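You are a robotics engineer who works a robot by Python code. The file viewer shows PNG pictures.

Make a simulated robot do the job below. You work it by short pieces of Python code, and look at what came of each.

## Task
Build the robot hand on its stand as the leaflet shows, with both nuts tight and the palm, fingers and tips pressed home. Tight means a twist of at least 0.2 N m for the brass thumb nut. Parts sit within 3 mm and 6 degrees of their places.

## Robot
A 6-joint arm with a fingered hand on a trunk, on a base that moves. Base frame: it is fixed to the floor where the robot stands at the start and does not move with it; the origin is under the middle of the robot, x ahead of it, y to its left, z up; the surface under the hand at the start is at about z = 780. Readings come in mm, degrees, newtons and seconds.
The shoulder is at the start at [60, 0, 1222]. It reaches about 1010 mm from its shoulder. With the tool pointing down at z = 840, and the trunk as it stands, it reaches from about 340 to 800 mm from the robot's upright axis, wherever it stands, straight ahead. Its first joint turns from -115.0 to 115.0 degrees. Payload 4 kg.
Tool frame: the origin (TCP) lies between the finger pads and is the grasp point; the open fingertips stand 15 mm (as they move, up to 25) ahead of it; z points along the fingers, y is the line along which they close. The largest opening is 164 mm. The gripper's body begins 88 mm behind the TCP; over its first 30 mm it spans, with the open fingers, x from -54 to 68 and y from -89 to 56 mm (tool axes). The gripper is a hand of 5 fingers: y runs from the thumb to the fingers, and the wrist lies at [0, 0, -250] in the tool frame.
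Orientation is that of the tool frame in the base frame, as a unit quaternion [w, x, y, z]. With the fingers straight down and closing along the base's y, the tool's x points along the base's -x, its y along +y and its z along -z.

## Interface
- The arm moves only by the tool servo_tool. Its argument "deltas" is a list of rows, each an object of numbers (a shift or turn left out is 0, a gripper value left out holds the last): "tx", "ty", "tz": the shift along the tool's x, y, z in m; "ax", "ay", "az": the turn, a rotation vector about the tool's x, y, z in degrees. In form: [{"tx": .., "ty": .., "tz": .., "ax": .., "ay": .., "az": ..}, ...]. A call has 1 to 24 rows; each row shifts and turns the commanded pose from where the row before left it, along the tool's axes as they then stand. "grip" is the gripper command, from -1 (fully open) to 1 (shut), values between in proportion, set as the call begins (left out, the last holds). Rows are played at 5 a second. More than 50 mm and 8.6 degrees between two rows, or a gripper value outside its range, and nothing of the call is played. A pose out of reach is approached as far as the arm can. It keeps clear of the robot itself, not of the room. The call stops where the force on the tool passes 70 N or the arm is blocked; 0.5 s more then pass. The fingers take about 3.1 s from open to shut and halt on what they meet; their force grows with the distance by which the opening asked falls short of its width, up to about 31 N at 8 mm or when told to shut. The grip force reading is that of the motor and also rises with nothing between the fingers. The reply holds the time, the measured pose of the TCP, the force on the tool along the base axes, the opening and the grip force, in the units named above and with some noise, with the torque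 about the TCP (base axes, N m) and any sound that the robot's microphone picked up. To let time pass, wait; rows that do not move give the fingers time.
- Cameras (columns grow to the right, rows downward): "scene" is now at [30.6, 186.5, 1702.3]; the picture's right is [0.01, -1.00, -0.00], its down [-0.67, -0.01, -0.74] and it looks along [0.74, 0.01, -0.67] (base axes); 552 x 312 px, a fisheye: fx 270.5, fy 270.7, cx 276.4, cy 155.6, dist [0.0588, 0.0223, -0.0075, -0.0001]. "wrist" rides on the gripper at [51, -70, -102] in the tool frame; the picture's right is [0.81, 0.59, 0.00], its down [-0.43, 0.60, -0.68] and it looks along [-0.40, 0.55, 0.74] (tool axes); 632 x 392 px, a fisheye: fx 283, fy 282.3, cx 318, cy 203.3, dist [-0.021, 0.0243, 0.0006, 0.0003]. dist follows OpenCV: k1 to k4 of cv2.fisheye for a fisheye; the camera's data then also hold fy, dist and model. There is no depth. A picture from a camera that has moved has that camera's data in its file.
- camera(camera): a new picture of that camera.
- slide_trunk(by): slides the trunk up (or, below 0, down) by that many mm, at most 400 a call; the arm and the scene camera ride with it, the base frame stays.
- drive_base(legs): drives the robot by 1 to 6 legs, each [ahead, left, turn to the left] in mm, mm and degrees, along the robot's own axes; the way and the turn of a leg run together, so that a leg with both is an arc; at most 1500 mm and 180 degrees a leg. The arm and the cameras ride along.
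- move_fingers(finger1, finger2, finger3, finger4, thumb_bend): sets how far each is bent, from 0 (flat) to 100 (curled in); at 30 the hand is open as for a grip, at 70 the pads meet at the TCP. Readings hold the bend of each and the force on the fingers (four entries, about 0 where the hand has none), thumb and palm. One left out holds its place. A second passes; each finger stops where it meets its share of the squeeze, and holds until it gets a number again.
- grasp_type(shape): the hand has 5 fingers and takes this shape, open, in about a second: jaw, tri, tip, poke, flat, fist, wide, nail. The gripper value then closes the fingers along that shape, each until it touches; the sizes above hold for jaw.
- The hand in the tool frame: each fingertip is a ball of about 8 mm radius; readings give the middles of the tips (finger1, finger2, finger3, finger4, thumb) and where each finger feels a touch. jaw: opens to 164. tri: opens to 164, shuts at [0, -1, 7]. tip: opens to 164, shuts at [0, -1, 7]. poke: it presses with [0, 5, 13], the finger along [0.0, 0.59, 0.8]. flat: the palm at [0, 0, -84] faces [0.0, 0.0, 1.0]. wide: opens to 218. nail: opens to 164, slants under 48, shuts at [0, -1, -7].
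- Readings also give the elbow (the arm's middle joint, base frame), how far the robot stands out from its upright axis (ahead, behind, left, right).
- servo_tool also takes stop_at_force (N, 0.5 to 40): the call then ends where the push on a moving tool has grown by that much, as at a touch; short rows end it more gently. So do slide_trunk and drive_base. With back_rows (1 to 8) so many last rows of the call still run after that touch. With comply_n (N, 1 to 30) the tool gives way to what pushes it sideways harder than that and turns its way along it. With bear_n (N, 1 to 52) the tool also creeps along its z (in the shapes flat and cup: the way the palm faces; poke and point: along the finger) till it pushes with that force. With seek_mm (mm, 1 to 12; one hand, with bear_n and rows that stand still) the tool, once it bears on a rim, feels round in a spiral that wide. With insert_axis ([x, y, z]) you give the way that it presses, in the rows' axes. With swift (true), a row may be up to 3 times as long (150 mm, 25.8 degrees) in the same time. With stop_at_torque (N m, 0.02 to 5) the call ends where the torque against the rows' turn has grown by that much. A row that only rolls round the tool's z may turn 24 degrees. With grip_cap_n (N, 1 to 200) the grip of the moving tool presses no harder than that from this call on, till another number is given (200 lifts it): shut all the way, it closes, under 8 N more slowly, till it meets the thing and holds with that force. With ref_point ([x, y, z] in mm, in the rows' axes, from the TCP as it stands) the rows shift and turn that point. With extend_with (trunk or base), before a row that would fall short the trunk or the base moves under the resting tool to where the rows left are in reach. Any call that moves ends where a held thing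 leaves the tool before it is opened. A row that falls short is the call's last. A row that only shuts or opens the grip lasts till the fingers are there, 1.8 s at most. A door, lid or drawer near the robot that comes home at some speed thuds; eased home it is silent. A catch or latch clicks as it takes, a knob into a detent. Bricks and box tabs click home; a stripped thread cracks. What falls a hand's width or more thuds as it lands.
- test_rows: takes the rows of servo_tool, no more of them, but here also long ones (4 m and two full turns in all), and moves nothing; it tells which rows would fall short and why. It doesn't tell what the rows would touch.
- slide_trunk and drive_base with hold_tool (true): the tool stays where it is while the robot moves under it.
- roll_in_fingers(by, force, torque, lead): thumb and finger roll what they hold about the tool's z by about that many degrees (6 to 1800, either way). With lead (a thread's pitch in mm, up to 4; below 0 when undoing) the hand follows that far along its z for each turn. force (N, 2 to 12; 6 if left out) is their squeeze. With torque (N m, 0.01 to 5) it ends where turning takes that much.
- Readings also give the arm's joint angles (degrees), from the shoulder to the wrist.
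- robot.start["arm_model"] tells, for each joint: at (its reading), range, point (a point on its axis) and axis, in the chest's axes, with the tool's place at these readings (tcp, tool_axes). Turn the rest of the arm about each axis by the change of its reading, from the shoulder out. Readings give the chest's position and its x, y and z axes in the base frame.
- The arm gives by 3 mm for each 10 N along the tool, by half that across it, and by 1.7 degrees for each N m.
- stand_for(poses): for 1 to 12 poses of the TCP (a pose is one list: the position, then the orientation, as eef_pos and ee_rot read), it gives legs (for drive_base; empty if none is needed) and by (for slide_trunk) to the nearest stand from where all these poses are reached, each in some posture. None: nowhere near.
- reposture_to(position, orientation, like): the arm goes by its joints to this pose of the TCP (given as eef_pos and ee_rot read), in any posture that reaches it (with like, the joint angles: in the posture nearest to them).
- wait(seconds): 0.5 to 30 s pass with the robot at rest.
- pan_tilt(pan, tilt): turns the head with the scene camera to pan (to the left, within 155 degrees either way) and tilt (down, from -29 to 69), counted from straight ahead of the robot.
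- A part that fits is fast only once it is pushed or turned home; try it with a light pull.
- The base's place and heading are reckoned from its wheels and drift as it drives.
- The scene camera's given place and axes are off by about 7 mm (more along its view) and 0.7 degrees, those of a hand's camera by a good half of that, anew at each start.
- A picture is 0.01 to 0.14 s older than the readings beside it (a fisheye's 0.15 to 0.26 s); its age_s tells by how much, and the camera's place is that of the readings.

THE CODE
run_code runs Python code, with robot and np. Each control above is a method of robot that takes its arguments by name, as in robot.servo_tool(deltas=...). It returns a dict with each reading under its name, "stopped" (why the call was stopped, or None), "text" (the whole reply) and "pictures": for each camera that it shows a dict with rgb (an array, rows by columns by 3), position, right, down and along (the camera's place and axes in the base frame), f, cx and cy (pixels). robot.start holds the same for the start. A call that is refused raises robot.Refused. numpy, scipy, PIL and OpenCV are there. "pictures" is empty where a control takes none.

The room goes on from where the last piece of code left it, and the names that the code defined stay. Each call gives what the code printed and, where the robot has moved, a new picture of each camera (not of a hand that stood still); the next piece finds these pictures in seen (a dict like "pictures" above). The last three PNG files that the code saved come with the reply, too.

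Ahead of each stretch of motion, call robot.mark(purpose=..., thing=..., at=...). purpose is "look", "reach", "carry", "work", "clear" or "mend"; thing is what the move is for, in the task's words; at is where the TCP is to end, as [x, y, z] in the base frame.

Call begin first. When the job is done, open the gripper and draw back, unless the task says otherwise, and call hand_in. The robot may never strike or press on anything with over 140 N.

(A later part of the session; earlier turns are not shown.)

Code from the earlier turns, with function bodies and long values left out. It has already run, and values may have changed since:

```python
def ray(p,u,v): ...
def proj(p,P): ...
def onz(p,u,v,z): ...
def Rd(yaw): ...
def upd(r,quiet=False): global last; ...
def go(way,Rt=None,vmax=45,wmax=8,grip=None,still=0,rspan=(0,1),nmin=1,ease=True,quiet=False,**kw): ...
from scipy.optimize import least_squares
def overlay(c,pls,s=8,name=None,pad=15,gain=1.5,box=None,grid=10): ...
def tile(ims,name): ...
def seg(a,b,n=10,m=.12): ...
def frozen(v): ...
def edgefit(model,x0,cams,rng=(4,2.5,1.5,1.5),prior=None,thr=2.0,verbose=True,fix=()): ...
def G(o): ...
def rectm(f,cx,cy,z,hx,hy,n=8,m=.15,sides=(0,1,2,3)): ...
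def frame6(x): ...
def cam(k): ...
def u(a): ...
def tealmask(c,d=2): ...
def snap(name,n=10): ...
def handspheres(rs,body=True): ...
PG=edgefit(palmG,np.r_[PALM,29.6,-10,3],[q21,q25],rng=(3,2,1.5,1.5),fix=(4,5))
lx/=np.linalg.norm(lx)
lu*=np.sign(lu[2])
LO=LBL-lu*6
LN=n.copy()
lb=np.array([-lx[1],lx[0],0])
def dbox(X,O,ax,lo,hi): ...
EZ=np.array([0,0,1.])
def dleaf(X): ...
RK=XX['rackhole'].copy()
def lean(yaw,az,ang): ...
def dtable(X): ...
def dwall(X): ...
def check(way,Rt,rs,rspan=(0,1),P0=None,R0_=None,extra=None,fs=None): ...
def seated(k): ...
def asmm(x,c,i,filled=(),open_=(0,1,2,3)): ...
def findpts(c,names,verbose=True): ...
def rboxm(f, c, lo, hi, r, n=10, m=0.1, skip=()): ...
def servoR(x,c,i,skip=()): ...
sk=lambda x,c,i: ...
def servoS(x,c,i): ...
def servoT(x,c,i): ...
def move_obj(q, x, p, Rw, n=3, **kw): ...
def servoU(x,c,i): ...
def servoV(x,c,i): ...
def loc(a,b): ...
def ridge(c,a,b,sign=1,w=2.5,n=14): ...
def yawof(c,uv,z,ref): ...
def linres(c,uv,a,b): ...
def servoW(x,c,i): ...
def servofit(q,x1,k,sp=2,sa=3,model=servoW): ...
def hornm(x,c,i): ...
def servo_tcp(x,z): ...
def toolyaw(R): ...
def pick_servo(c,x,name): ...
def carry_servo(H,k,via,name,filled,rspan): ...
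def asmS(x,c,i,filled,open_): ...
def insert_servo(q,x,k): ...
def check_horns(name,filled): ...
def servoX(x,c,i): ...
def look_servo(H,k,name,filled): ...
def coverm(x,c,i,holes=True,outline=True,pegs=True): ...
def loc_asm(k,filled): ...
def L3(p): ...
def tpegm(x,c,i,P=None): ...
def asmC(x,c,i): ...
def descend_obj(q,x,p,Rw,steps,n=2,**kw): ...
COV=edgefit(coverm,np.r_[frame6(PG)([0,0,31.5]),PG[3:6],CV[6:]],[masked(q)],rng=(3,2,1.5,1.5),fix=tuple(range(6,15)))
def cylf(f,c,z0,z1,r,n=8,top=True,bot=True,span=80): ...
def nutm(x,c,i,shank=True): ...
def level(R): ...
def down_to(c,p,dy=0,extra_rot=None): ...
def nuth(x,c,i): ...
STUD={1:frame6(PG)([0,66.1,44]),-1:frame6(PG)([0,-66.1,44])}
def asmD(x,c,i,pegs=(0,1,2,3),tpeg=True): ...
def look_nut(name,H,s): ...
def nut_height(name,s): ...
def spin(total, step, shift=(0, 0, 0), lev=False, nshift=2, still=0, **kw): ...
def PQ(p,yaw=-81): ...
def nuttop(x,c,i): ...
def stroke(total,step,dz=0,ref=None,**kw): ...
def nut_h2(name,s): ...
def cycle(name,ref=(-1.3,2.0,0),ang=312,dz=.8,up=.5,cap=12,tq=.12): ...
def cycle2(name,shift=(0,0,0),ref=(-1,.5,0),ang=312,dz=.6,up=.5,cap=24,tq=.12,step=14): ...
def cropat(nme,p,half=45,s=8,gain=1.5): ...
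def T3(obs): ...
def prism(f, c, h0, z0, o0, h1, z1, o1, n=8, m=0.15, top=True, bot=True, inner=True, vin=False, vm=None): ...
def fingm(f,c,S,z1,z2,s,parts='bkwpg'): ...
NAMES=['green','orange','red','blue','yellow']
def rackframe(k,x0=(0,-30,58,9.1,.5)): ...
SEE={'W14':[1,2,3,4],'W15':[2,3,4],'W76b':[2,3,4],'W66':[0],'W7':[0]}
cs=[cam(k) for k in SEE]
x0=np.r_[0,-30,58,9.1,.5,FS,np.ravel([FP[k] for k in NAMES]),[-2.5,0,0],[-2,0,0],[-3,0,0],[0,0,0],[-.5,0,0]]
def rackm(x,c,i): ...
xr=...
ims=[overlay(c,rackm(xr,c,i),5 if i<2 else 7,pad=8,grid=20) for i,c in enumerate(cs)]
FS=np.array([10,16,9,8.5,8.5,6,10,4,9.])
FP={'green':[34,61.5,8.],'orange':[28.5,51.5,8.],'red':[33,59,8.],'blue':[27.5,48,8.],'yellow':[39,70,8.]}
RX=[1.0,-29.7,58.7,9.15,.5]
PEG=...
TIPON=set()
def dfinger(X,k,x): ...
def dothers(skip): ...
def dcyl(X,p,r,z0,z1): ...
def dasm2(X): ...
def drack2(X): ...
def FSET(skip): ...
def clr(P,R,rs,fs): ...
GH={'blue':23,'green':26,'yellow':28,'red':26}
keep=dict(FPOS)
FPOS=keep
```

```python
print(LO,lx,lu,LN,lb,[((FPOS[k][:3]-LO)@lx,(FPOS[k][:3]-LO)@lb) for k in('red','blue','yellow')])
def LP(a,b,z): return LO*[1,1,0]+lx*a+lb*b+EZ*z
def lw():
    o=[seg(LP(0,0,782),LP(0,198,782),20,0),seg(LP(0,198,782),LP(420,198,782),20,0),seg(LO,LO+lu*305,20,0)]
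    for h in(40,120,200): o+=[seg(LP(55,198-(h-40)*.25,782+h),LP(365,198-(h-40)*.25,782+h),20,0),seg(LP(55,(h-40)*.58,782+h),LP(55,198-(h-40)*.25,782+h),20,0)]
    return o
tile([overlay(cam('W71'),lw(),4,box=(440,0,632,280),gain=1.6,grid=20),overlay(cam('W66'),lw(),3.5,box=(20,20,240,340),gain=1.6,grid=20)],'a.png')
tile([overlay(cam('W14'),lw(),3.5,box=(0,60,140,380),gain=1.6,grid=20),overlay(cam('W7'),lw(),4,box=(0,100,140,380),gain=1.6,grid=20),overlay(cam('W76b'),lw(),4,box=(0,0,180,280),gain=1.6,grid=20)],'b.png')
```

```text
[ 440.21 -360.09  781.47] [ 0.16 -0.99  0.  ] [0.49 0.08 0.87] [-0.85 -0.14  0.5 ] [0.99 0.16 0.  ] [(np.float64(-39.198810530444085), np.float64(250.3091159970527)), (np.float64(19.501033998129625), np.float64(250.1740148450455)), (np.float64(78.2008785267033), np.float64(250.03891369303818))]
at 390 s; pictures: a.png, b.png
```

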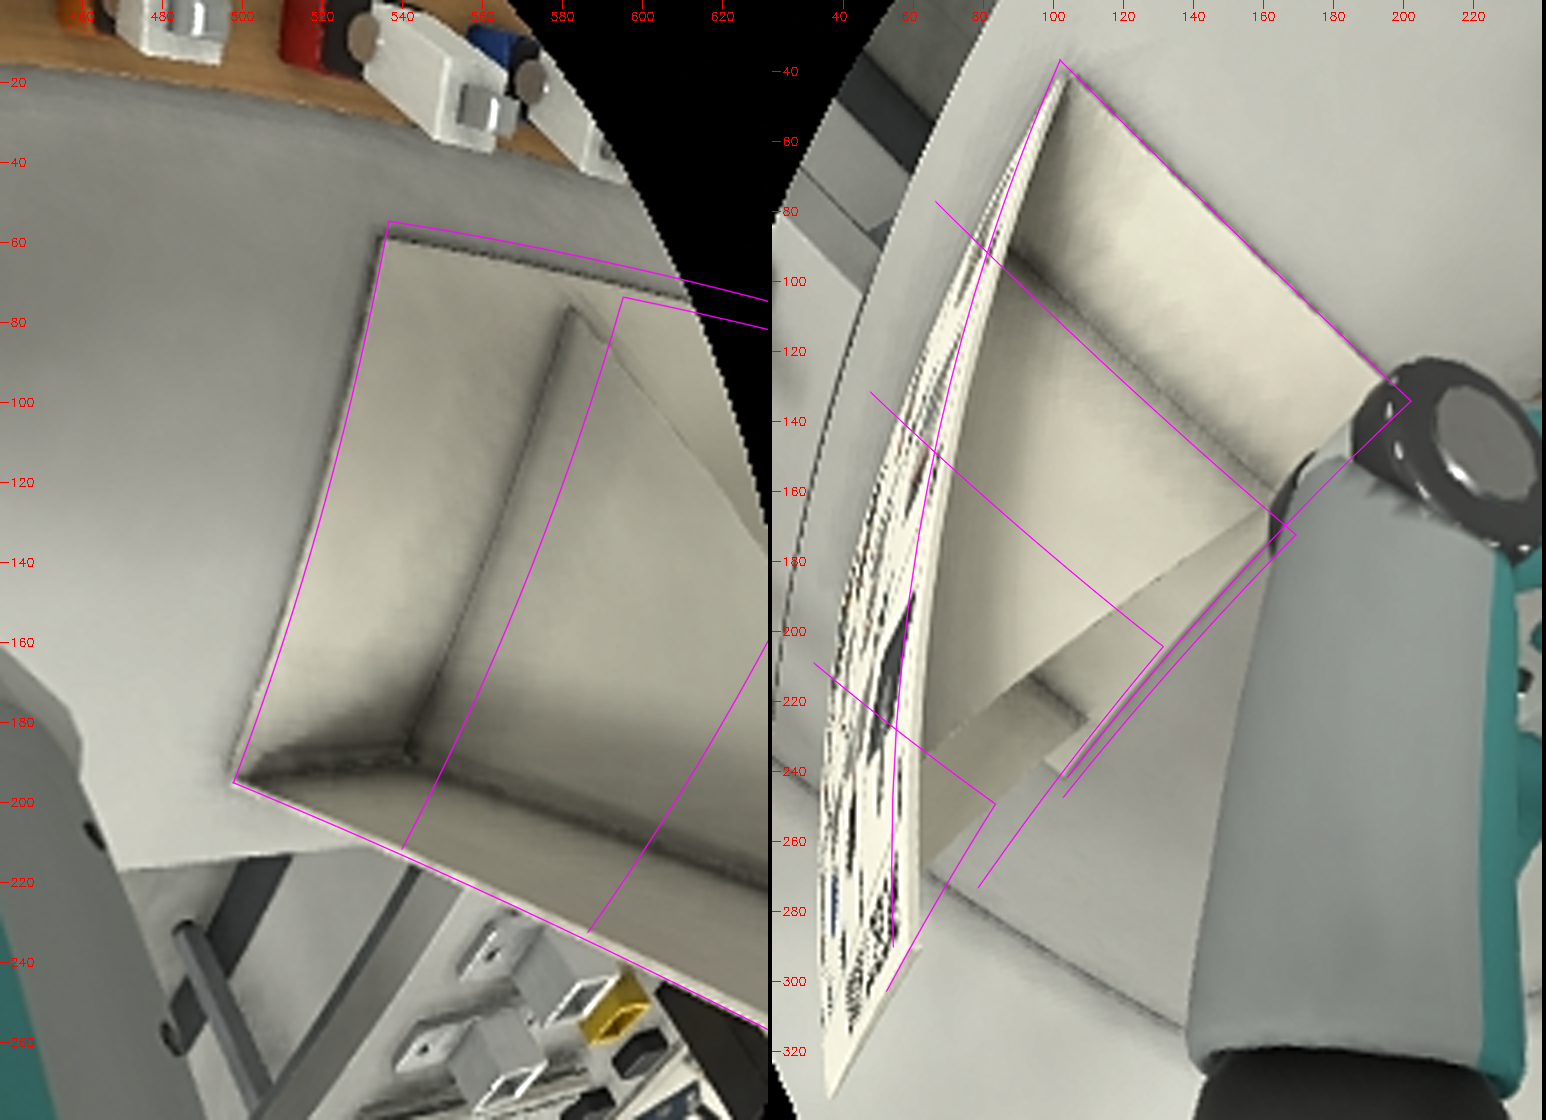

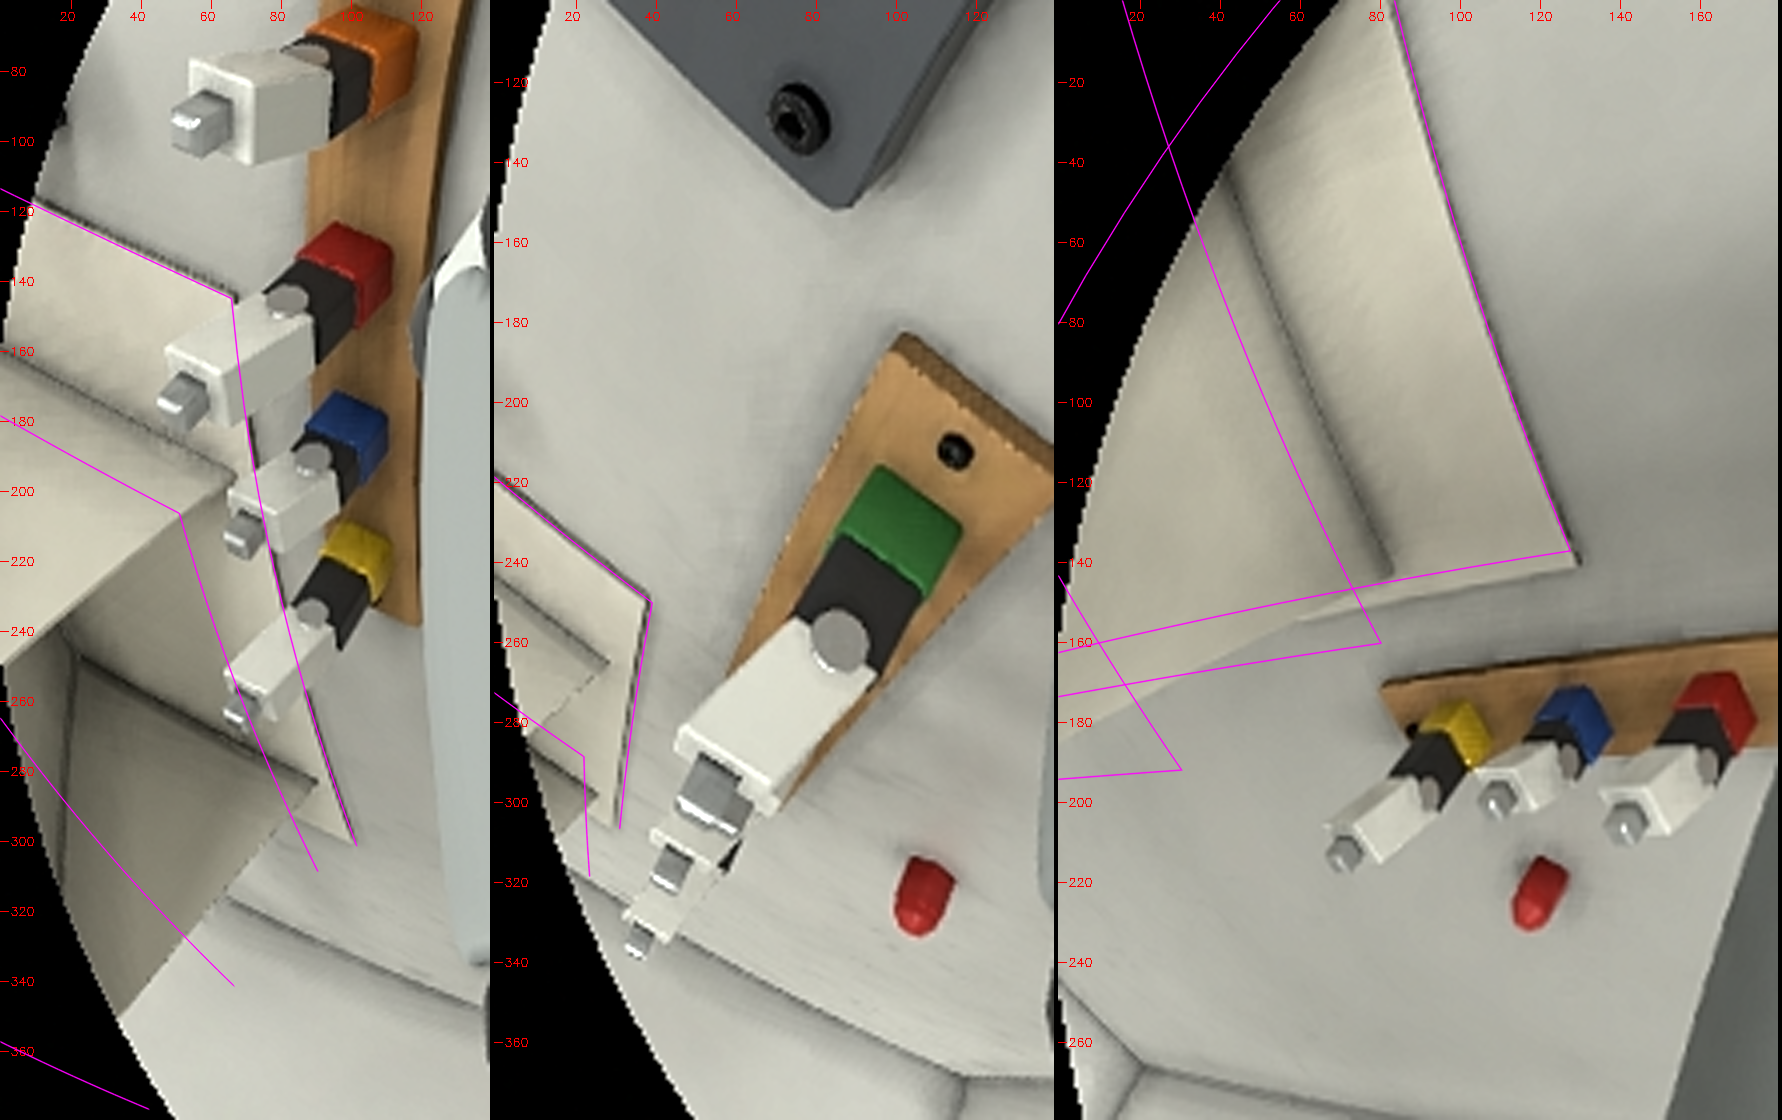

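```python
def onpl(nme,uu,vv,O,n):
    c=cam(nme);d=ray(c,uu,vv);return c['position']+d*((O-c['position'])@n)/(d@n)
def lc(X): return np.array([(X-LO)@lx,(X-LO)@lb,X[2]])
for nme,uv in[('W14',(66,197)),('W71',(582,76)),('W76b',(83,142))]: print(nme,lc(onz(cam(nme),*uv,783)))
for nme,uv in[('W14',(2,249)),('W14',(30,226)),('W71',(631,131)),('W66',(63,238)),('W66',(110,200)),('W76b',(2,183))]: print(nme,lc(onpl(nme,*uv,LP(63,0,0),lx)))
```

```text
W14 [ 86.22 186.62 783.  ]
W71 [ 80.56 182.52 783.  ]
W76b [ 82.25 193.31 783.  ]
W14 [ 63.   173.93 888.31]
W14 [ 63.   186.25 850.69]
W71 [ 63.   166.38 883.07]
W66 [ 63.   134.36 981.98]
W66 [ 63.   154.41 910.46]
W76b [ 63.   151.32 919.  ]
at 390 s; pictures: none, as the robot has not moved
```

```python
for nme,uv in[('W14',(2,249)),('W14',(30,226)),('W71',(631,131)),('W66',(63,238)),('W66',(110,200)),('W76b',(2,183))]: print(nme,lc(onpl(nme,*uv,LP(84,0,0),lx)))
def dgus(X,a):
    b=(X-LO)@lb;z=X[:,2]-783;aa=np.abs((X-LO)@lx-a)-4
    n=np.array([215.,70.]);n/=np.linalg.norm(n);h=(b-190)*n[0]+z*n[1]   # hypotenuse (190,0) -> (120,215)
    h=np.maximum(h,z-220);return np.hypot(np.maximum(h,0),np.maximum(aa,0))+np.minimum(np.maximum(h,aa),0)
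def dleaf(X):
    d=dbox(X,LO,[lx,lu,LN],[0,0,-4],[420,305,1])
    d=np.minimum(d,dbox(X,LO*[1,1,0],[lx,lb,EZ],[0,0,770],[420,198,786]))
    return np.minimum(d,np.minimum(dgus(X,84),dgus(X,336)))
for k in['blue','yellow','red']:
    for rs in([118,34,34,118,34],[118,30,30,118,30]):
        print(k,clr(FPOS[k][:3]+[0,0,GH[k]+6.3],Rd(-80.9),rs,dict(leaf=dleaf)),[clr(FPOS[k][:3]+[0,0,h],Rd(-80.9),rs,dict(leaf=dleaf)) for h in(60,90,120)])
k='green'
for az,ang in[(-81,8),(-60,9),(-45,9),(-81,12)]:
    print(az,ang,[clr(FPOS[k][:3]+[0,0,h],lean(-80.9,az,ang),[118,34,34,118,34],dict(asm=dasm2,fing=dothers(k))) for h in(32,45,60)])
```

```text
W14 [ 84.   158.23 882.07]
W14 [ 84.   171.51 841.52]
W71 [ 84.   160.17 871.67]
W66 [ 84.   132.99 973.42]
W66 [ 84.   154.5  896.68]
W76b [ 84.   156.93 910.72]
blue {'leaf': (21.4, 4)} [{'leaf': (43.9, 'body')}, {'leaf': (38.7, 'body')}, {'leaf': (26.3, 'body')}]
blue {'leaf': (23.9, 4)} [{'leaf': (43.9, 'body')}, {'leaf': (38.7, 'body')}, {'leaf': (26.3, 'body')}]
yellow {'leaf': (8.5, 4)} [{'leaf': (16.4, 4)}, {'leaf': (25.7, 4)}, {'leaf': (12.3, 'body')}]
yellow {'leaf': (10.1, 4)} [{'leaf': (18.1, 4)}, {'leaf': (27.3, 'body')}, {'leaf': (12.3, 'body')}]
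red {'leaf': (29.0, 3)} [{'leaf': (37.4, 3)}, {'leaf': (46.6, 3)}, {'leaf': (50.1, 'body')}]
red {'leaf': (29.0, 3)} [{'leaf': (37.4, 3)}, {'leaf': (46.6, 3)}, {'leaf': (50.1, 'body')}]
-81 8 [{'asm': (8.3, 'body'), 'fing': (6.9, 3)}, {'asm': (10.8, 'body'), 'fing': (7.9, 3)}, {'asm': (19.3, 0), 'fing': (10.6, 3)}]
-60 9 [{'asm': (12.3, 'body'), 'fing': (5.2, 3)}, {'asm': (16.1, 'body'), 'fing': (6.7, 3)}, {'asm': (20.5, 0), 'fing': (10.3, 3)}]
-45 9 [{'asm': (13.0, 'body'), 'fing': (4.5, 3)}, {'asm': (17.4, 'body'), 'fing': (6.5, 3)}, {'asm': (21.2, 0), 'fing': (10.7, 3)}]
-81 12 [{'asm': (15.9, 'body'), 'fing': (6.3, 3)}, {'asm': (18.7, 'body'), 'fing': (6.6, 3)}, {'asm': (19.7, 0), 'fing': (9.1, 3)}]
at 390 s; pictures: none, as the robot has not moved
```

```python
way=[[559,-105,965],[620,-160,975],[705,-275,915],FPOS['blue'][:3]+[0,0,84]]
o=check(way,Rd(-80.85),[118,60,60,118,60],fs=FSET(None))
if min(v[0] for v in o.values())>0:
    robot.mark(purpose='clear',thing='right brass thumb nut',at=[559,-105,965])
    r=upd(robot.grasp_type(shape='tip'))
    robot.mark(purpose='reach',thing='blue finger',at=[690.3,-339,816.3])
    r=go(way,Rd(-80.85),grip=G(52),still=2,vmax=40)
    c=snap('W78');print(r['fingertips'])
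    overlay(c,sum([fingm(frame6(FPOS[k]),c,FS,*FP[k]) for k in('blue','red','yellow')],[]),5,'a.png',box=(180,0,480,260),grid=20)
```

```text
{'leaf': (41.2, np.float64(0.98)), 'rack': (74.8, np.float64(0.98)), 'asm': (25.0, np.float64(0.48)), 'fing': (35.5, np.float64(0.86)), 'table': (75.2, np.float64(0.98)), 'wall': (236.9, np.float64(0.76))} every row is in reach
t=390.5 pos=[ 559.8 -103.5  936.3] yaw=-72.9 z_ax=[0.005, -0.004, -1.0] F=[-0.2, -0.1, -0.4] T=[-0.02, -0.04, -0.01] open=156.2 gf=0.1 ff=[0.0, 0.2, 0.1, 0.0, 0.1, 0.0] stop=None
t=394.4 pos=[ 690.9 -339.9  870.3] yaw=-80.6 z_ax=[0.001, 0.002, -1.0] F=[-1.2, 0.6, 0.3] T=[0.02, 0.03, 0.0] open=51.8 gf=0.2 ff=[0.0, 0.0, 0.1, 0.1, 0.0, 0.0] stop=None
    mean force: [-0.09, -0.16, -0.13] | joints allow a turn about the tool's z of: [200.0, -140.0]
[[112.8, -35.9, -9.4], [21.1, 27.2, 6.6], [-19.8, 28.6, 6.9], [-109.8, -35.0, -7.4], [0.3, -33.9, 6.6]]
at 394 s; pictures: scene, wrist, a.png
```

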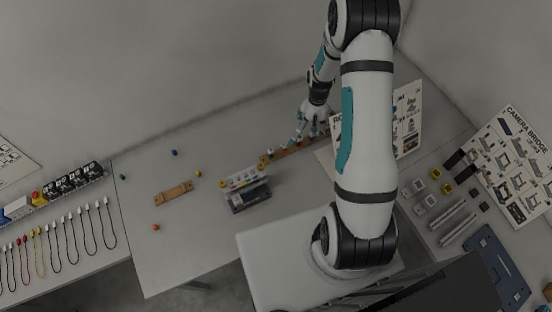

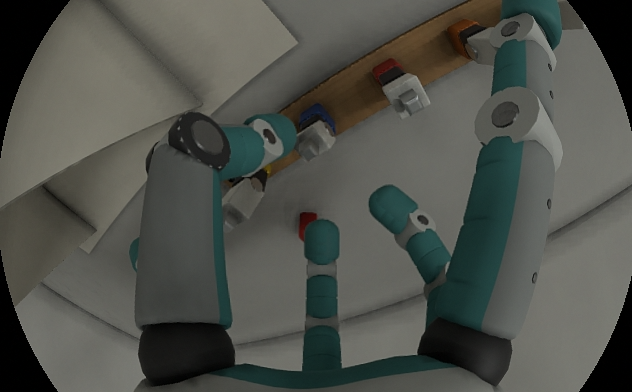

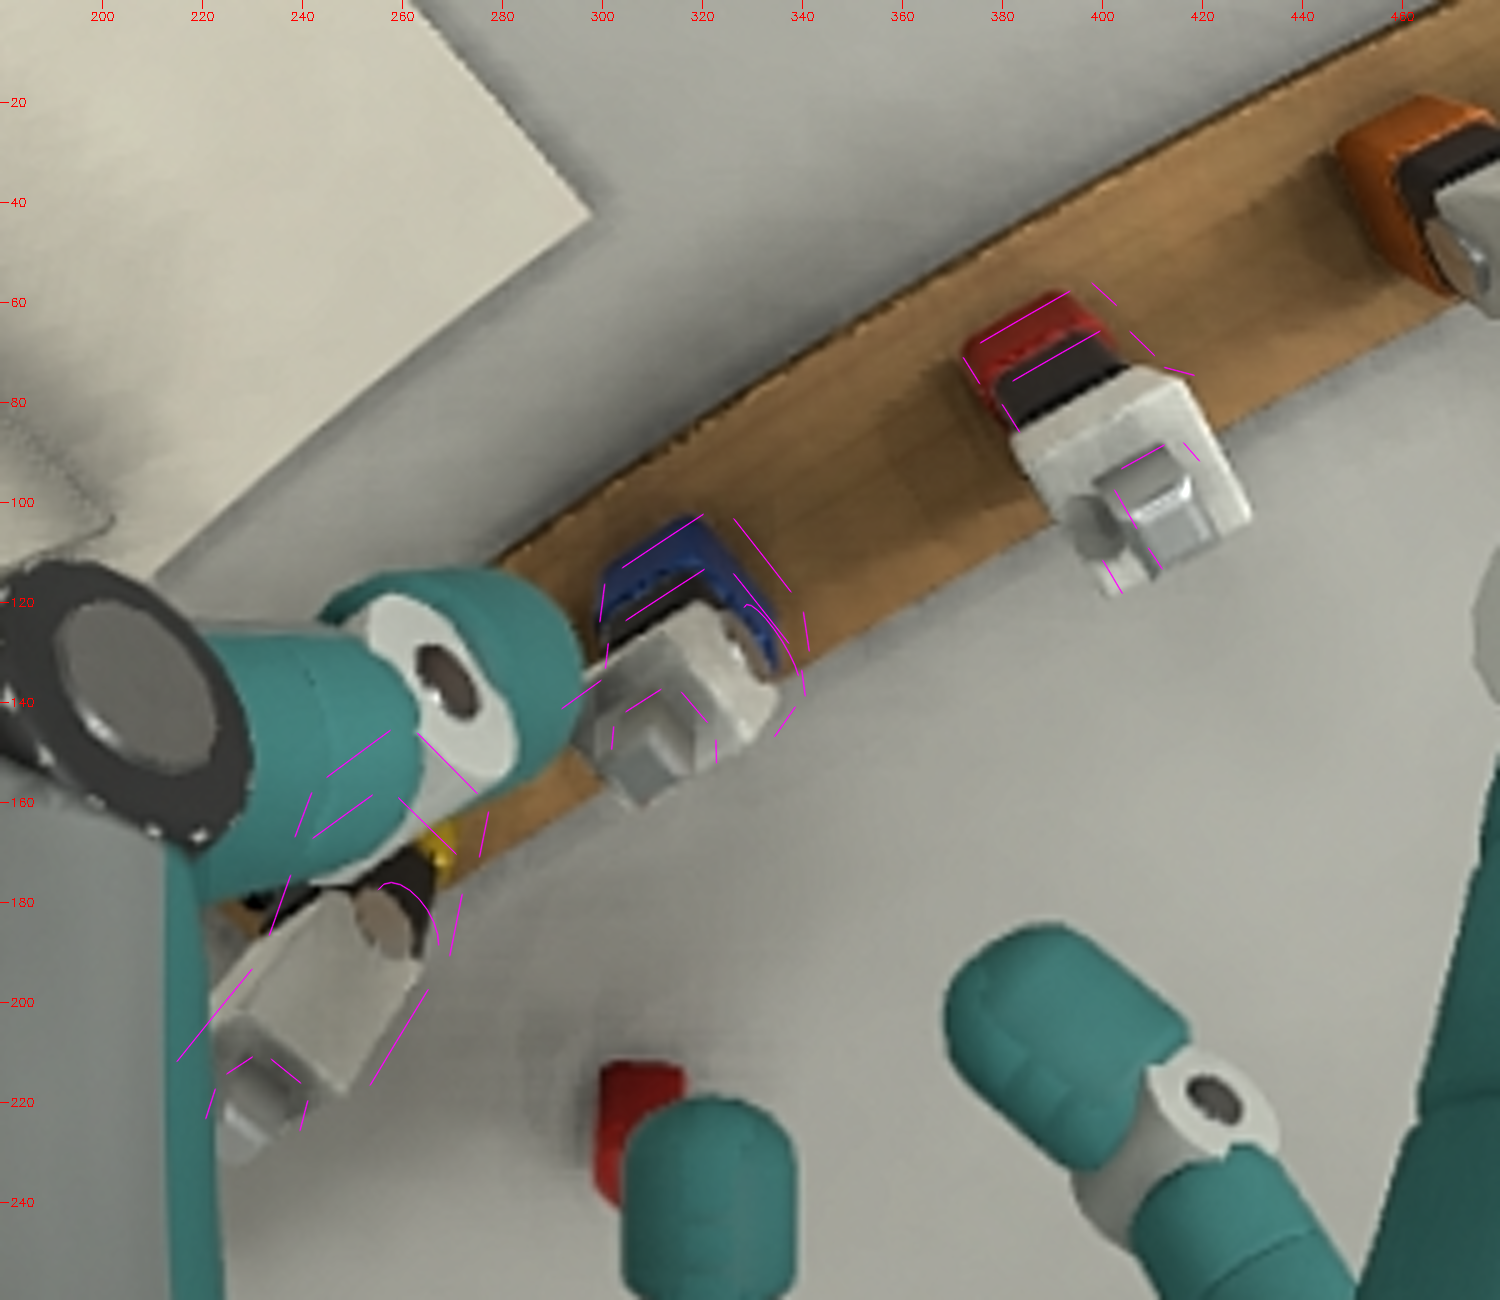

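```python
# S: base hx,hy,h | black hx,hy | white hx,hy | pin r, half length | peg half, peg height
FS=np.array([9.5,9.3,16,8.6,8.4,8.3,8.3,5.7,9.6,4,9.])
def fingm(f,c,S,z1,z2,s,parts='bkwpg',dv=(-1,0)):
    o=[];sh=(dv[0]*s,dv[1]*s)
    if 'b' in parts: o+=prism(f,c,S[0:2],0,(0,0),S[0:2],S[2],(0,0),top=False,vm=(.1,.85),m=.2)
    if 'k' in parts: o+=prism(f,c,S[3:5],S[2],(0,0),S[3:5],z1,(0,0),top=False,vm=(.3,.9),m=.2)
    if 'w' in parts: o+=prism(f,c,S[5:7],z1,(0,0),S[5:7],z2,sh,top=False,bot=False,vm=(.2,.92))
    if 'p' in parts:
        ey=f([0,1,0])-f([0,0,0]);vv=c['position']-f([0,0,z1]);sy=frozen(1 if vv@ey>0 else -1);good=frozen(abs(vv@ey)/np.linalg.norm(vv)>.3)
        a=np.linspace(np.pi*1.1,1.9*np.pi,10)
        if good: o.append((f(np.stack([S[7]*np.cos(a),a*0+sy*S[8],z1+S[7]*np.sin(a)],1)),0))
    if 'g' in parts: o+=prism(f,c,(S[9],S[9]),z2,sh,(S[9],S[9]),z2+S[10]-1,sh,n=6,top=False,m=.2)
    if 't' in parts: o+=rectm(f,sh[0],sh[1],z2,S[5],S[6],n=6,m=.08)
    return o
DV=lambda k:(0,1) if k=='orange' else (-1,0)
w78=lambda X,Y:(180+X/5-.4,Y/5-.4)
# picks: (view, finger, level, sx, sy, u, v); level b0 base bottom, b1 base top, k1 black top, t white top, pin
PK=[('W78','red','t',-1,1,*w78(1183,378)),('W78','red','t',1,1,*w78(1254,520)),('W78','red','t',1,-1,*w78(1113,600)),('W78','red','b0',-1,-1,*w78(960,342)),('W78','red','b0',-1,1,*w78(1060,288)),
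('W78','blue','b0',-1,1,*w78(693,513)),('W78','blue','b0',-1,-1,*w78(603,570)),('W78','blue','t',1,1,*w78(750,745)),('W78','blue','t',-1,1,*w78(672,632)),('W78','yellow','t',1,1,*w78(345,1097)),('W78','yellow','t',-1,1,*w78(255,1008)),('W78','yellow','pin',0,1,*w78(383,922)),
('W78','orange','b0',-1,-1,*w78(1335,148)),('W78','orange','b0',-1,1,*w78(1425,93)),
('W14','red','t',-1,1,47,159),('W14','red','t',1,1,63,166.5),('W14','red','t',1,-1,65.3,181.8),('W14','red','b0',-1,1,96,122.5),('W14','red','b0',1,1,111.7,131),('W14','red','b1',-1,1,84,132.3),('W14','red','b1',1,-1,102,153.7),('W14','red','pin',0,1,81.5,145.3),('W14','red','k1',1,-1,90,163.7),
('W14','blue','b0',-1,1,96,170.8),('W14','blue','pin',0,1,89,190.7),('W14','blue','t',-1,1,64.8,199.3),('W14','blue','t',1,1,78,205.5),('W14','blue','t',1,-1,80.3,218),('W14','yellow','b0',-1,1,100,208),
('W14','orange','t',-1,1,53.5,76.5),('W14','orange','t',1,1,71.5,83),('W14','orange','t',1,-1,71.7,106.5),('W14','orange','b1',1,-1,105.3,94.3),
('W15','red','b1',-1,1,31,181.7),('W15','red','pin',0,1,26,201.5),('W15','red','k1',1,-1,40,221.7),('W15','red','b1',1,-1,54.3,205.5),('W15','blue','b0',-1,1,56.5,216.7),('W15','blue','pin',0,1,49,243.3),('W15','blue','t',-1,1,22,256),('W15','blue','t',1,1,37,265),('W15','blue','t',1,-1,42.3,274.5),
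('W15','yellow','b0',-1,1,68.5,252.7),('W15','yellow','pin',0,1,58,286),('W15','yellow','t',-1,1,31,306.5),('W15','yellow','t',1,-1,49.5,319.8),('W15','yellow','k1',1,-1,69,295),
('W7','green','pin',0,1,86,259.5),('W7','green','t',-1,1,46,281),('W7','green','t',1,1,68.5,296),('W7','green','b0',-1,1,95.5,215.3),('W7','green','b0',1,1,117,231.5),('W7','green','t',1,-1,69,304),('W7','green','k1',-1,1,74.7,253.7),('W7','green','k1',1,1,96,268),
('W66','green','t',-1,1,321.5,95),('W66','green','t',1,-1,313.5,120.7),('W66','green','t',-1,-1,302.3,108.7),('W66','green','b0',-1,1,319.7,83.7),
('W6','green','pin',0,1,116.5,202),('W6','green','t',-1,1,81.3,215.3),('W6','green','t',1,1,99.7,229),('W6','red','t',-1,1,60,260),('W6','yellow','t',-1,1,46.5,291.5),
('W76b','red','t',-1,1,146,196.5),('W76b','red','t',1,1,152.5,208.3),('W76b','red','b0',-1,1,168.5,167.3),('W76b','red','pin',0,1,162,191.3),('W76b','blue','b0',-1,1,131,170.8),('W76b','blue','pin',0,1,127.3,190),('W76b','yellow','b0',-1,1,101,174.3),('W76b','yellow','pin',0,1,92.5,198),('W76b','yellow','t',1,1,80.5,215.3)]
VN=['W78','W14','W15','W7','W66','W6','W76b'];cs={k:cam(k) for k in VN}
def fpt(S,F,k,lv,sx,sy):
    z1,z2,s=F;dv=DV(k)
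    return dict(b0=[sx*S[0],sy*S[1],0],b1=[sx*S[0],sy*S[1],S[2]],k1=[sx*S[3],sy*S[4],z1],t=[sx*S[5]+dv[0]*s,sy*S[6]+dv[1]*s,z2],pin=[0,sy*S[8],z1])[lv]
x0=np.r_[RX,FS,np.ravel([FP[k] for k in NAMES]),np.zeros(3*len(VN))]
def res(x):
    o=[]
    for v_,k,lv,sx,sy,uu,vv in PK:
        i=NAMES.index(k);j=VN.index(v_);o+=list((proj(cs[v_],frame6(rackframe(i,x[:5]))(fpt(x[5:16],x[16+3*i:19+3*i],k,lv,sx,sy))-x[31+3*j:34+3*j])-[uu,vv])/.4)
    for v_,uv in(('W66',(340.38,80.54)),('W7',(114.6,212.3))): j=VN.index(v_);o+=list((proj(cs[v_],RK-x[31+3*j:34+3*j])-uv)/.4)
    return np.r_[o,x[31:]/1.5,(x[3]-9.1)/.2,(x[4]-.3)/.5,(x[5:16]-FS)/1.5,(x[16:31]-x0[16:31])/5]
s=least_squares(res,x0,loss='soft_l1');xr=s.x
print(xr[:5],xr[5:16],xr[16:31].reshape(5,3),xr[31:].reshape(-1,3),np.median(np.abs(s.fun[:2*len(PK)]))*.4,sep='\n')
print([(PK[i][:5],e.round(1)) for i,e in enumerate(s.fun[:2*len(PK)].reshape(-1,2)*.4) if np.abs(e).max()>1.2])
def shifted(c,d): q=dict(c);q['position']=c['position']+d;q['tool']=(c['tool'][0]+d,c['tool'][1]);return q
ims=[]
for j,(v_,ks) in enumerate([('W78',[2,3,4]),('W14',[1,2,3]),('W15',[2,3]),('W7',[0])]):
    q=shifted(cs[v_],xr[31+3*j:34+3*j]);ims.append(overlay(q,sum([fingm(frame6(rackframe(i,xr[:5])),q,xr[5:16],*xr[16+3*i:19+3*i],parts='bkwpgt',dv=DV(NAMES[i])) for i in ks],[]),6,pad=6,grid=20))
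tile(ims[:1],'a.png');tile(ims[1:],'b.png')
```

```text
[  0.09 -28.73  59.33   9.2   -0.43]
[10.1   7.55 16.12  8.82  6.62  8.52  8.54  5.7   9.4   4.    9.  ]
[[33.9  61.91  7.84]
 [28.5  53.5   8.76]
 [32.95 59.52  7.74]
 [26.77 47.85  7.81]
 [38.6  69.96  7.89]]
[[-0.52  1.1   0.49]
 [-1.08  1.84  1.8 ]
 [-0.76  0.77  0.41]
 [ 0.48 -1.37 -0.96]
 [ 0.28  1.   -0.18]
 [ 0.44 -0.01 -0.67]
 [-5.68 -0.74  0.33]]
0.2211187547780753
[(('W78', 'blue', 't', -1, 1), array([-1.5,  0.1])), (('W78', 'yellow', 't', -1, 1), array([-2.2,  0.6])), (('W78', 'yellow', 'pin', 0, 1), array([1.5, 0.2])), (('W78', 'orange', 'b0', -1, -1), array([ 0.2, -1.9])), (('W14', 'red', 'b0', -1, 1), array([-1.2,  0.5])), (('W14', 'yellow', 'b0', -1, 1), array([-1.8, -0.5])), (('W15', 'yellow', 'b0', -1, 1), array([-0.7, -1.3])), (('W7', 'green', 't', 1, -1), array([-3.6, -3.4])), (('W66', 'green', 't', -1, 1), array([-4.2,  3.5])), (('W76b', 'blue', 'b0', -1, 1), array([ 1.2, -0.2]))]
at 394 s; pictures: a.png, b.png
```

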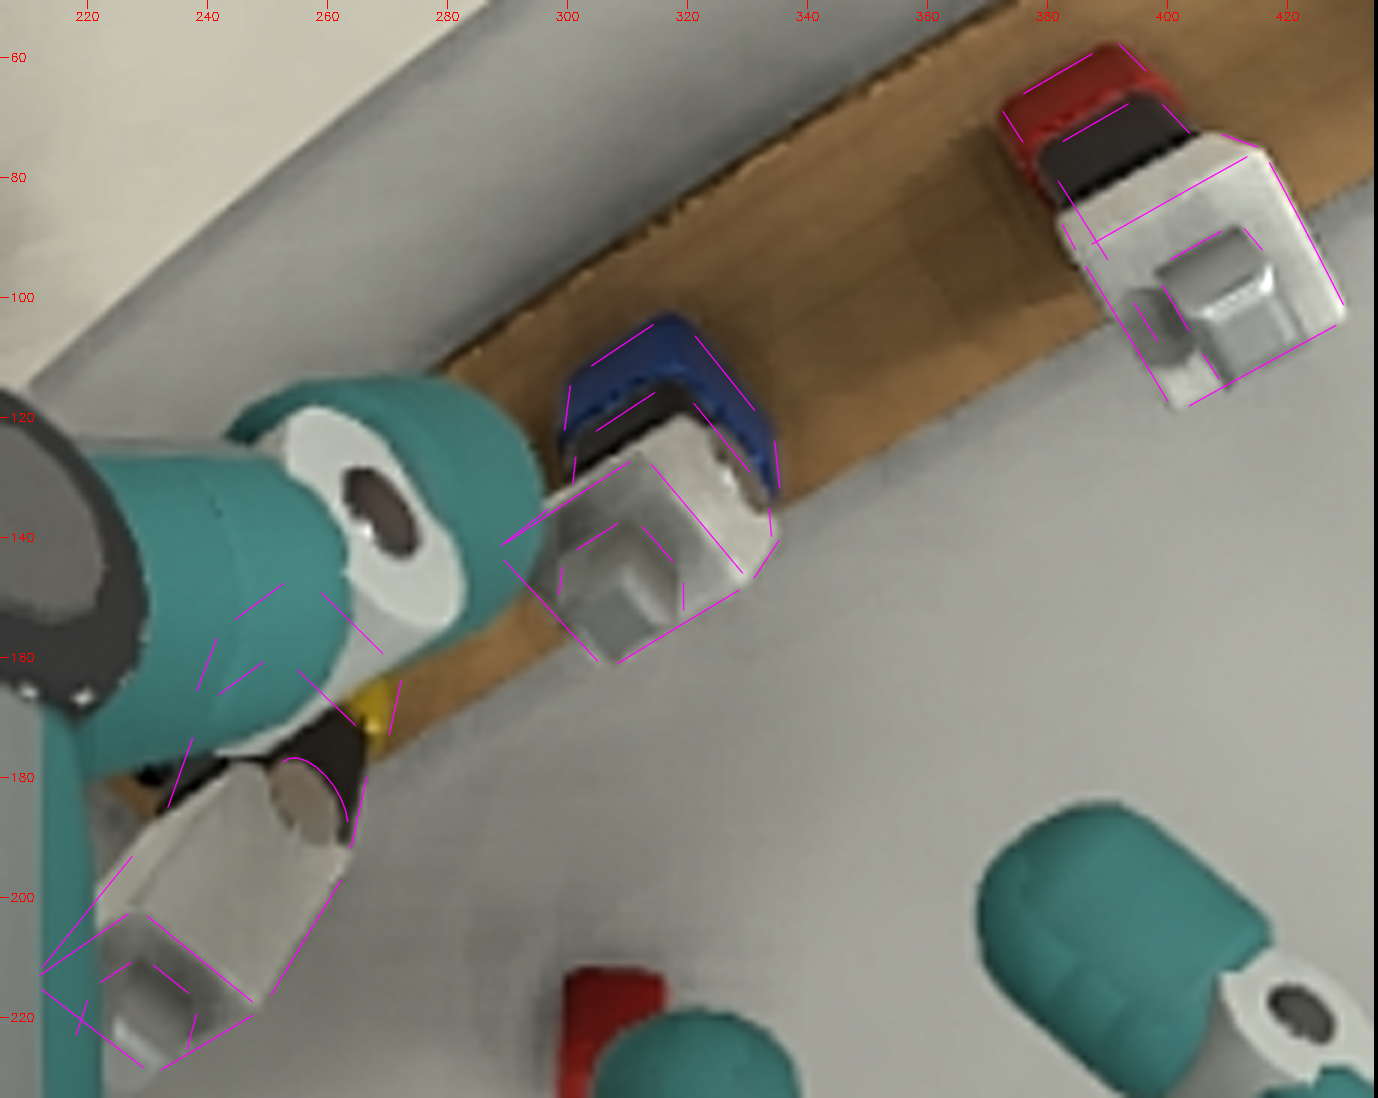

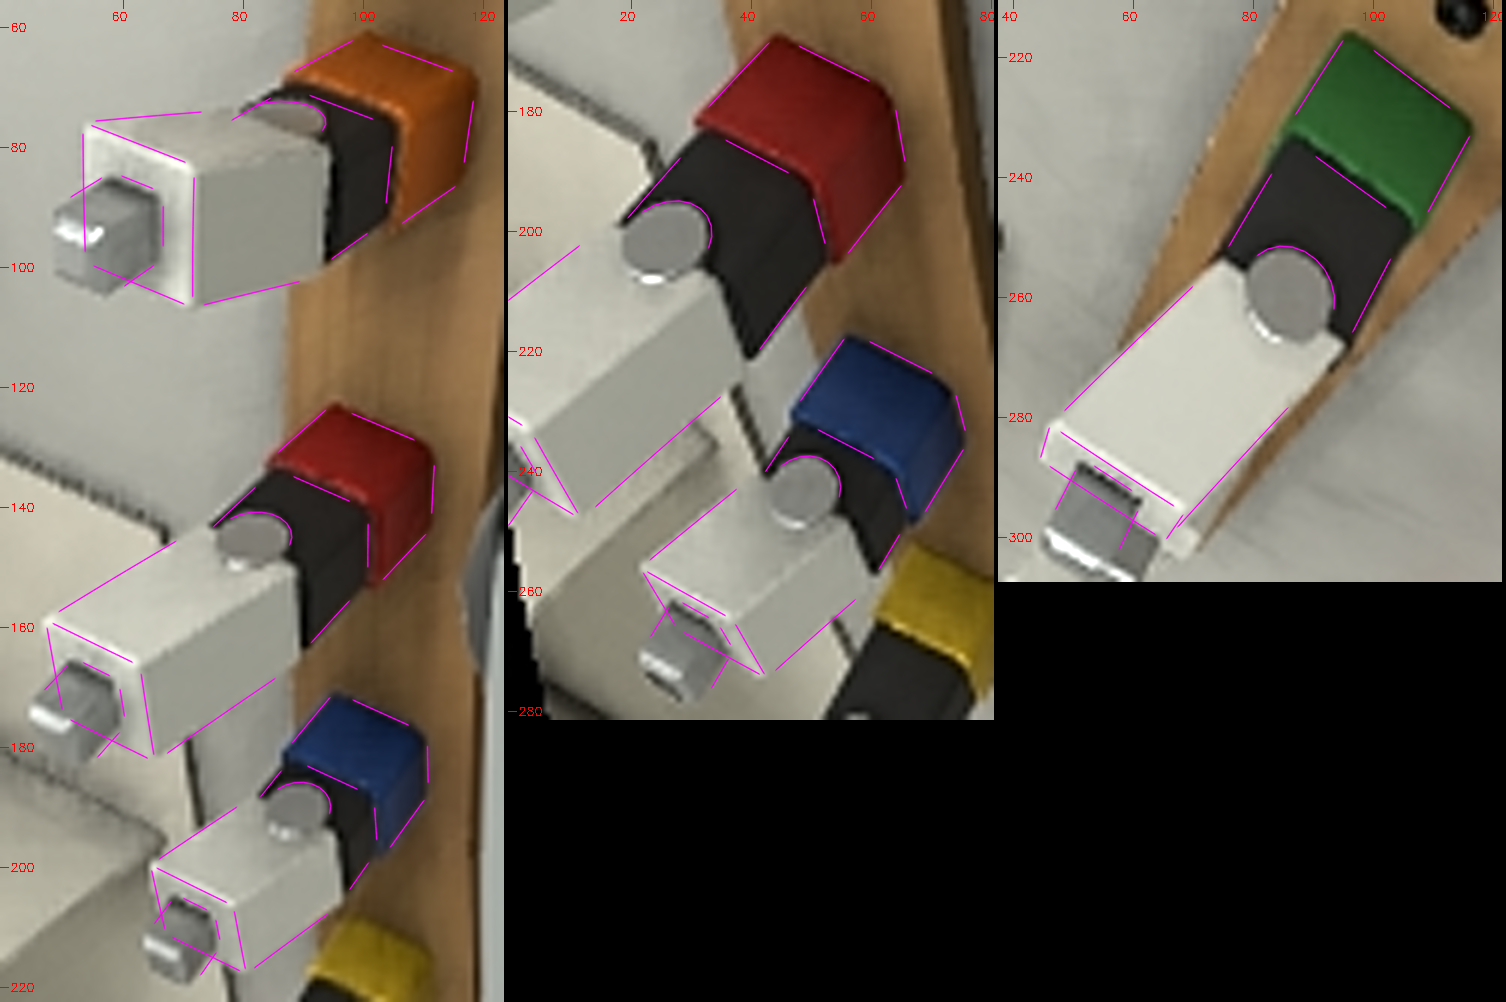

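```python
def rprism(f,c,h,z0,o0,z1,o1,r,n=8,m=.2,top=False,bot=True,vm=(.15,.85),hb=None):
    sg=[(-1,-1),(1,-1),(1,1),(-1,1)];O=f([0,0,0]);A_=np.stack([f(e)-O for e in np.eye(3)],1);cl=A_.T@(c['position']-O)
    A=[np.array([o0[0]+a*h[0],o0[1]+b*h[1],z0]) for a,b in sg];B=[np.array([o1[0]+a*h[0],o1[1]+b*h[1],z1]) for a,b in sg]
    vis=frozen([np.dot(cl-A[k],np.cross(A[(k+1)%4]-A[k],B[k]-A[k]))>0 for k in range(4)]);out=[]
    gz=frozen([np.dot(cl-A[k],np.cross(A[(k+1)%4]-A[k],B[k]-A[k]))/np.linalg.norm(np.cross(A[(k+1)%4]-A[k],B[k]-A[k]))/np.linalg.norm(cl-A[k]) for k in range(4)])
    for k in range(4):
        j=(k+1)%4
        if top and (vis[k] or top==2): out.append((seg(f(B[k]),f(B[j]),n,m),0))
        if bot and vis[k] and gz[k]>.1: out.append((seg(f(A[k]),f(A[j]),n,m),0))
        if vis[k]!=vis[k-1]:
            s_=np.array([*sg[k],0.]);a=A[k]-s_*r;b=B[k]-s_*r;nr=np.cross(b-a,cl-a);nr/=np.linalg.norm(nr);nr*=frozen(np.sign(nr@s_))
            out.append((f(a+nr*r+np.linspace(*vm,n)[:,None]*(b-a)),0))
    return out
FS=np.array([10.1,8.5,16,9,7.6,8.6,8.6,5.7,9.4,4,9.,2.5,2.5,.8])
def fingm(f,c,S,z1,z2,s,parts='bkwpg',dv=(-1,0)):
    o=[];sh=(dv[0]*s,dv[1]*s)
    if 'b' in parts: o+=rprism(f,c,S[0:2],0,(0,0),S[2],(0,0),S[11],vm=(.1,.8),m=.22)
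    if 'k' in parts: o+=rprism(f,c,S[3:5],S[2],(0,0),z1,(0,0),S[12],vm=(.3,.75),m=.22)
    if 'w' in parts: o+=rprism(f,c,S[5:7],z1,(0,0),z2,sh,S[13],bot=False,vm=(.2,.9))
    if 'p' in parts:
        ey=f([0,1,0])-f([0,0,0]);vv=c['position']-f([0,0,z1]);sy=frozen(1 if vv@ey>0 else -1);good=frozen(abs(vv@ey)/np.linalg.norm(vv)>.3)
        a=np.linspace(np.pi*1.1,1.9*np.pi,10)
        if good: o.append((f(np.stack([S[7]*np.cos(a),a*0+sy*S[8],z1+S[7]*np.sin(a)],1)),0))
    if 'g' in parts: o+=rprism(f,c,(S[9],S[9]),z2,sh,z2+S[10]-1,sh,.3,n=6)
    if 't' in parts: o+=rectm(f,sh[0],sh[1],z2-.3,S[5]-.1,S[6]-.1,n=6,m=.1)
    return o
SEE=[('W78',{2:'bwgt',3:'bgt'}),('W14',{1:'bkwpg',2:'bkwpg',3:'bkwpg',4:'b'}),('W15',{2:'bkp',3:'bkwpg',4:'bkwpg'}),('W7',{0:'bkwp'}),('W66',{0:'bt'})]
cl_=[cs[v_] for v_,_ in SEE]
for c in cl_: c.pop('mask',None)
cl_[0]['mask']=tealmask(cl_[0])
y0=np.r_[xr[:5],FS,xr[16:31],xr[31:46]]
def rackm(x,c,j):
    o=[]
    for i,pt in SEE[j][1].items():
        xf=rackframe(i,x[:5]);xf[:3]-=x[34+3*j:37+3*j];o+=fingm(frame6(xf),c,x[5:19],*x[19+3*i:22+3*i],parts=pt,dv=DV(NAMES[i]))
    return o
yr=edgefit(rackm,y0,cl_,rng=(1.5,1.5,1.2,1.2),fix=(4,15,18),prior=lambda y:np.r_[(y[34:]-y0[34:])/.7,(y[3]-9.15)/.2,(y[5:19]-FS)/1.,(y[19:34]-y0[19:34])/1.,(y[:3]-y0[:3])/1.],verbose=False)
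print(yr[:5],yr[5:19],yr[19:34].reshape(5,3),yr[34:].reshape(-1,3),sep='\n')
ims=[overlay(c,rackm(yr,c,j),6,pad=6,grid=20) for j,c in enumerate(cl_)]
tile([ims[0],ims[4]],'a.png');tile(ims[1:4],'b.png')
```

```text
[  0.42 -28.16  59.89   8.9   -0.43]
[10.85  8.98 15.72  9.64  8.07  8.87  8.8   5.63  9.55  4.    9.    3.35  2.88  0.8 ]
[[34.38 62.08  7.84]
 [28.22 53.47  8.37]
 [32.74 59.4   8.07]
 [26.17 47.42  7.97]
 [38.5  69.37  7.93]]
[[-1.39  0.57  0.79]
 [-1.07  1.67  1.51]
 [-0.84  0.33 -0.18]
 [ 0.66 -1.12 -1.17]
 [ 0.35  2.88 -0.16]]
at 394 s; pictures: a.png, b.png
```

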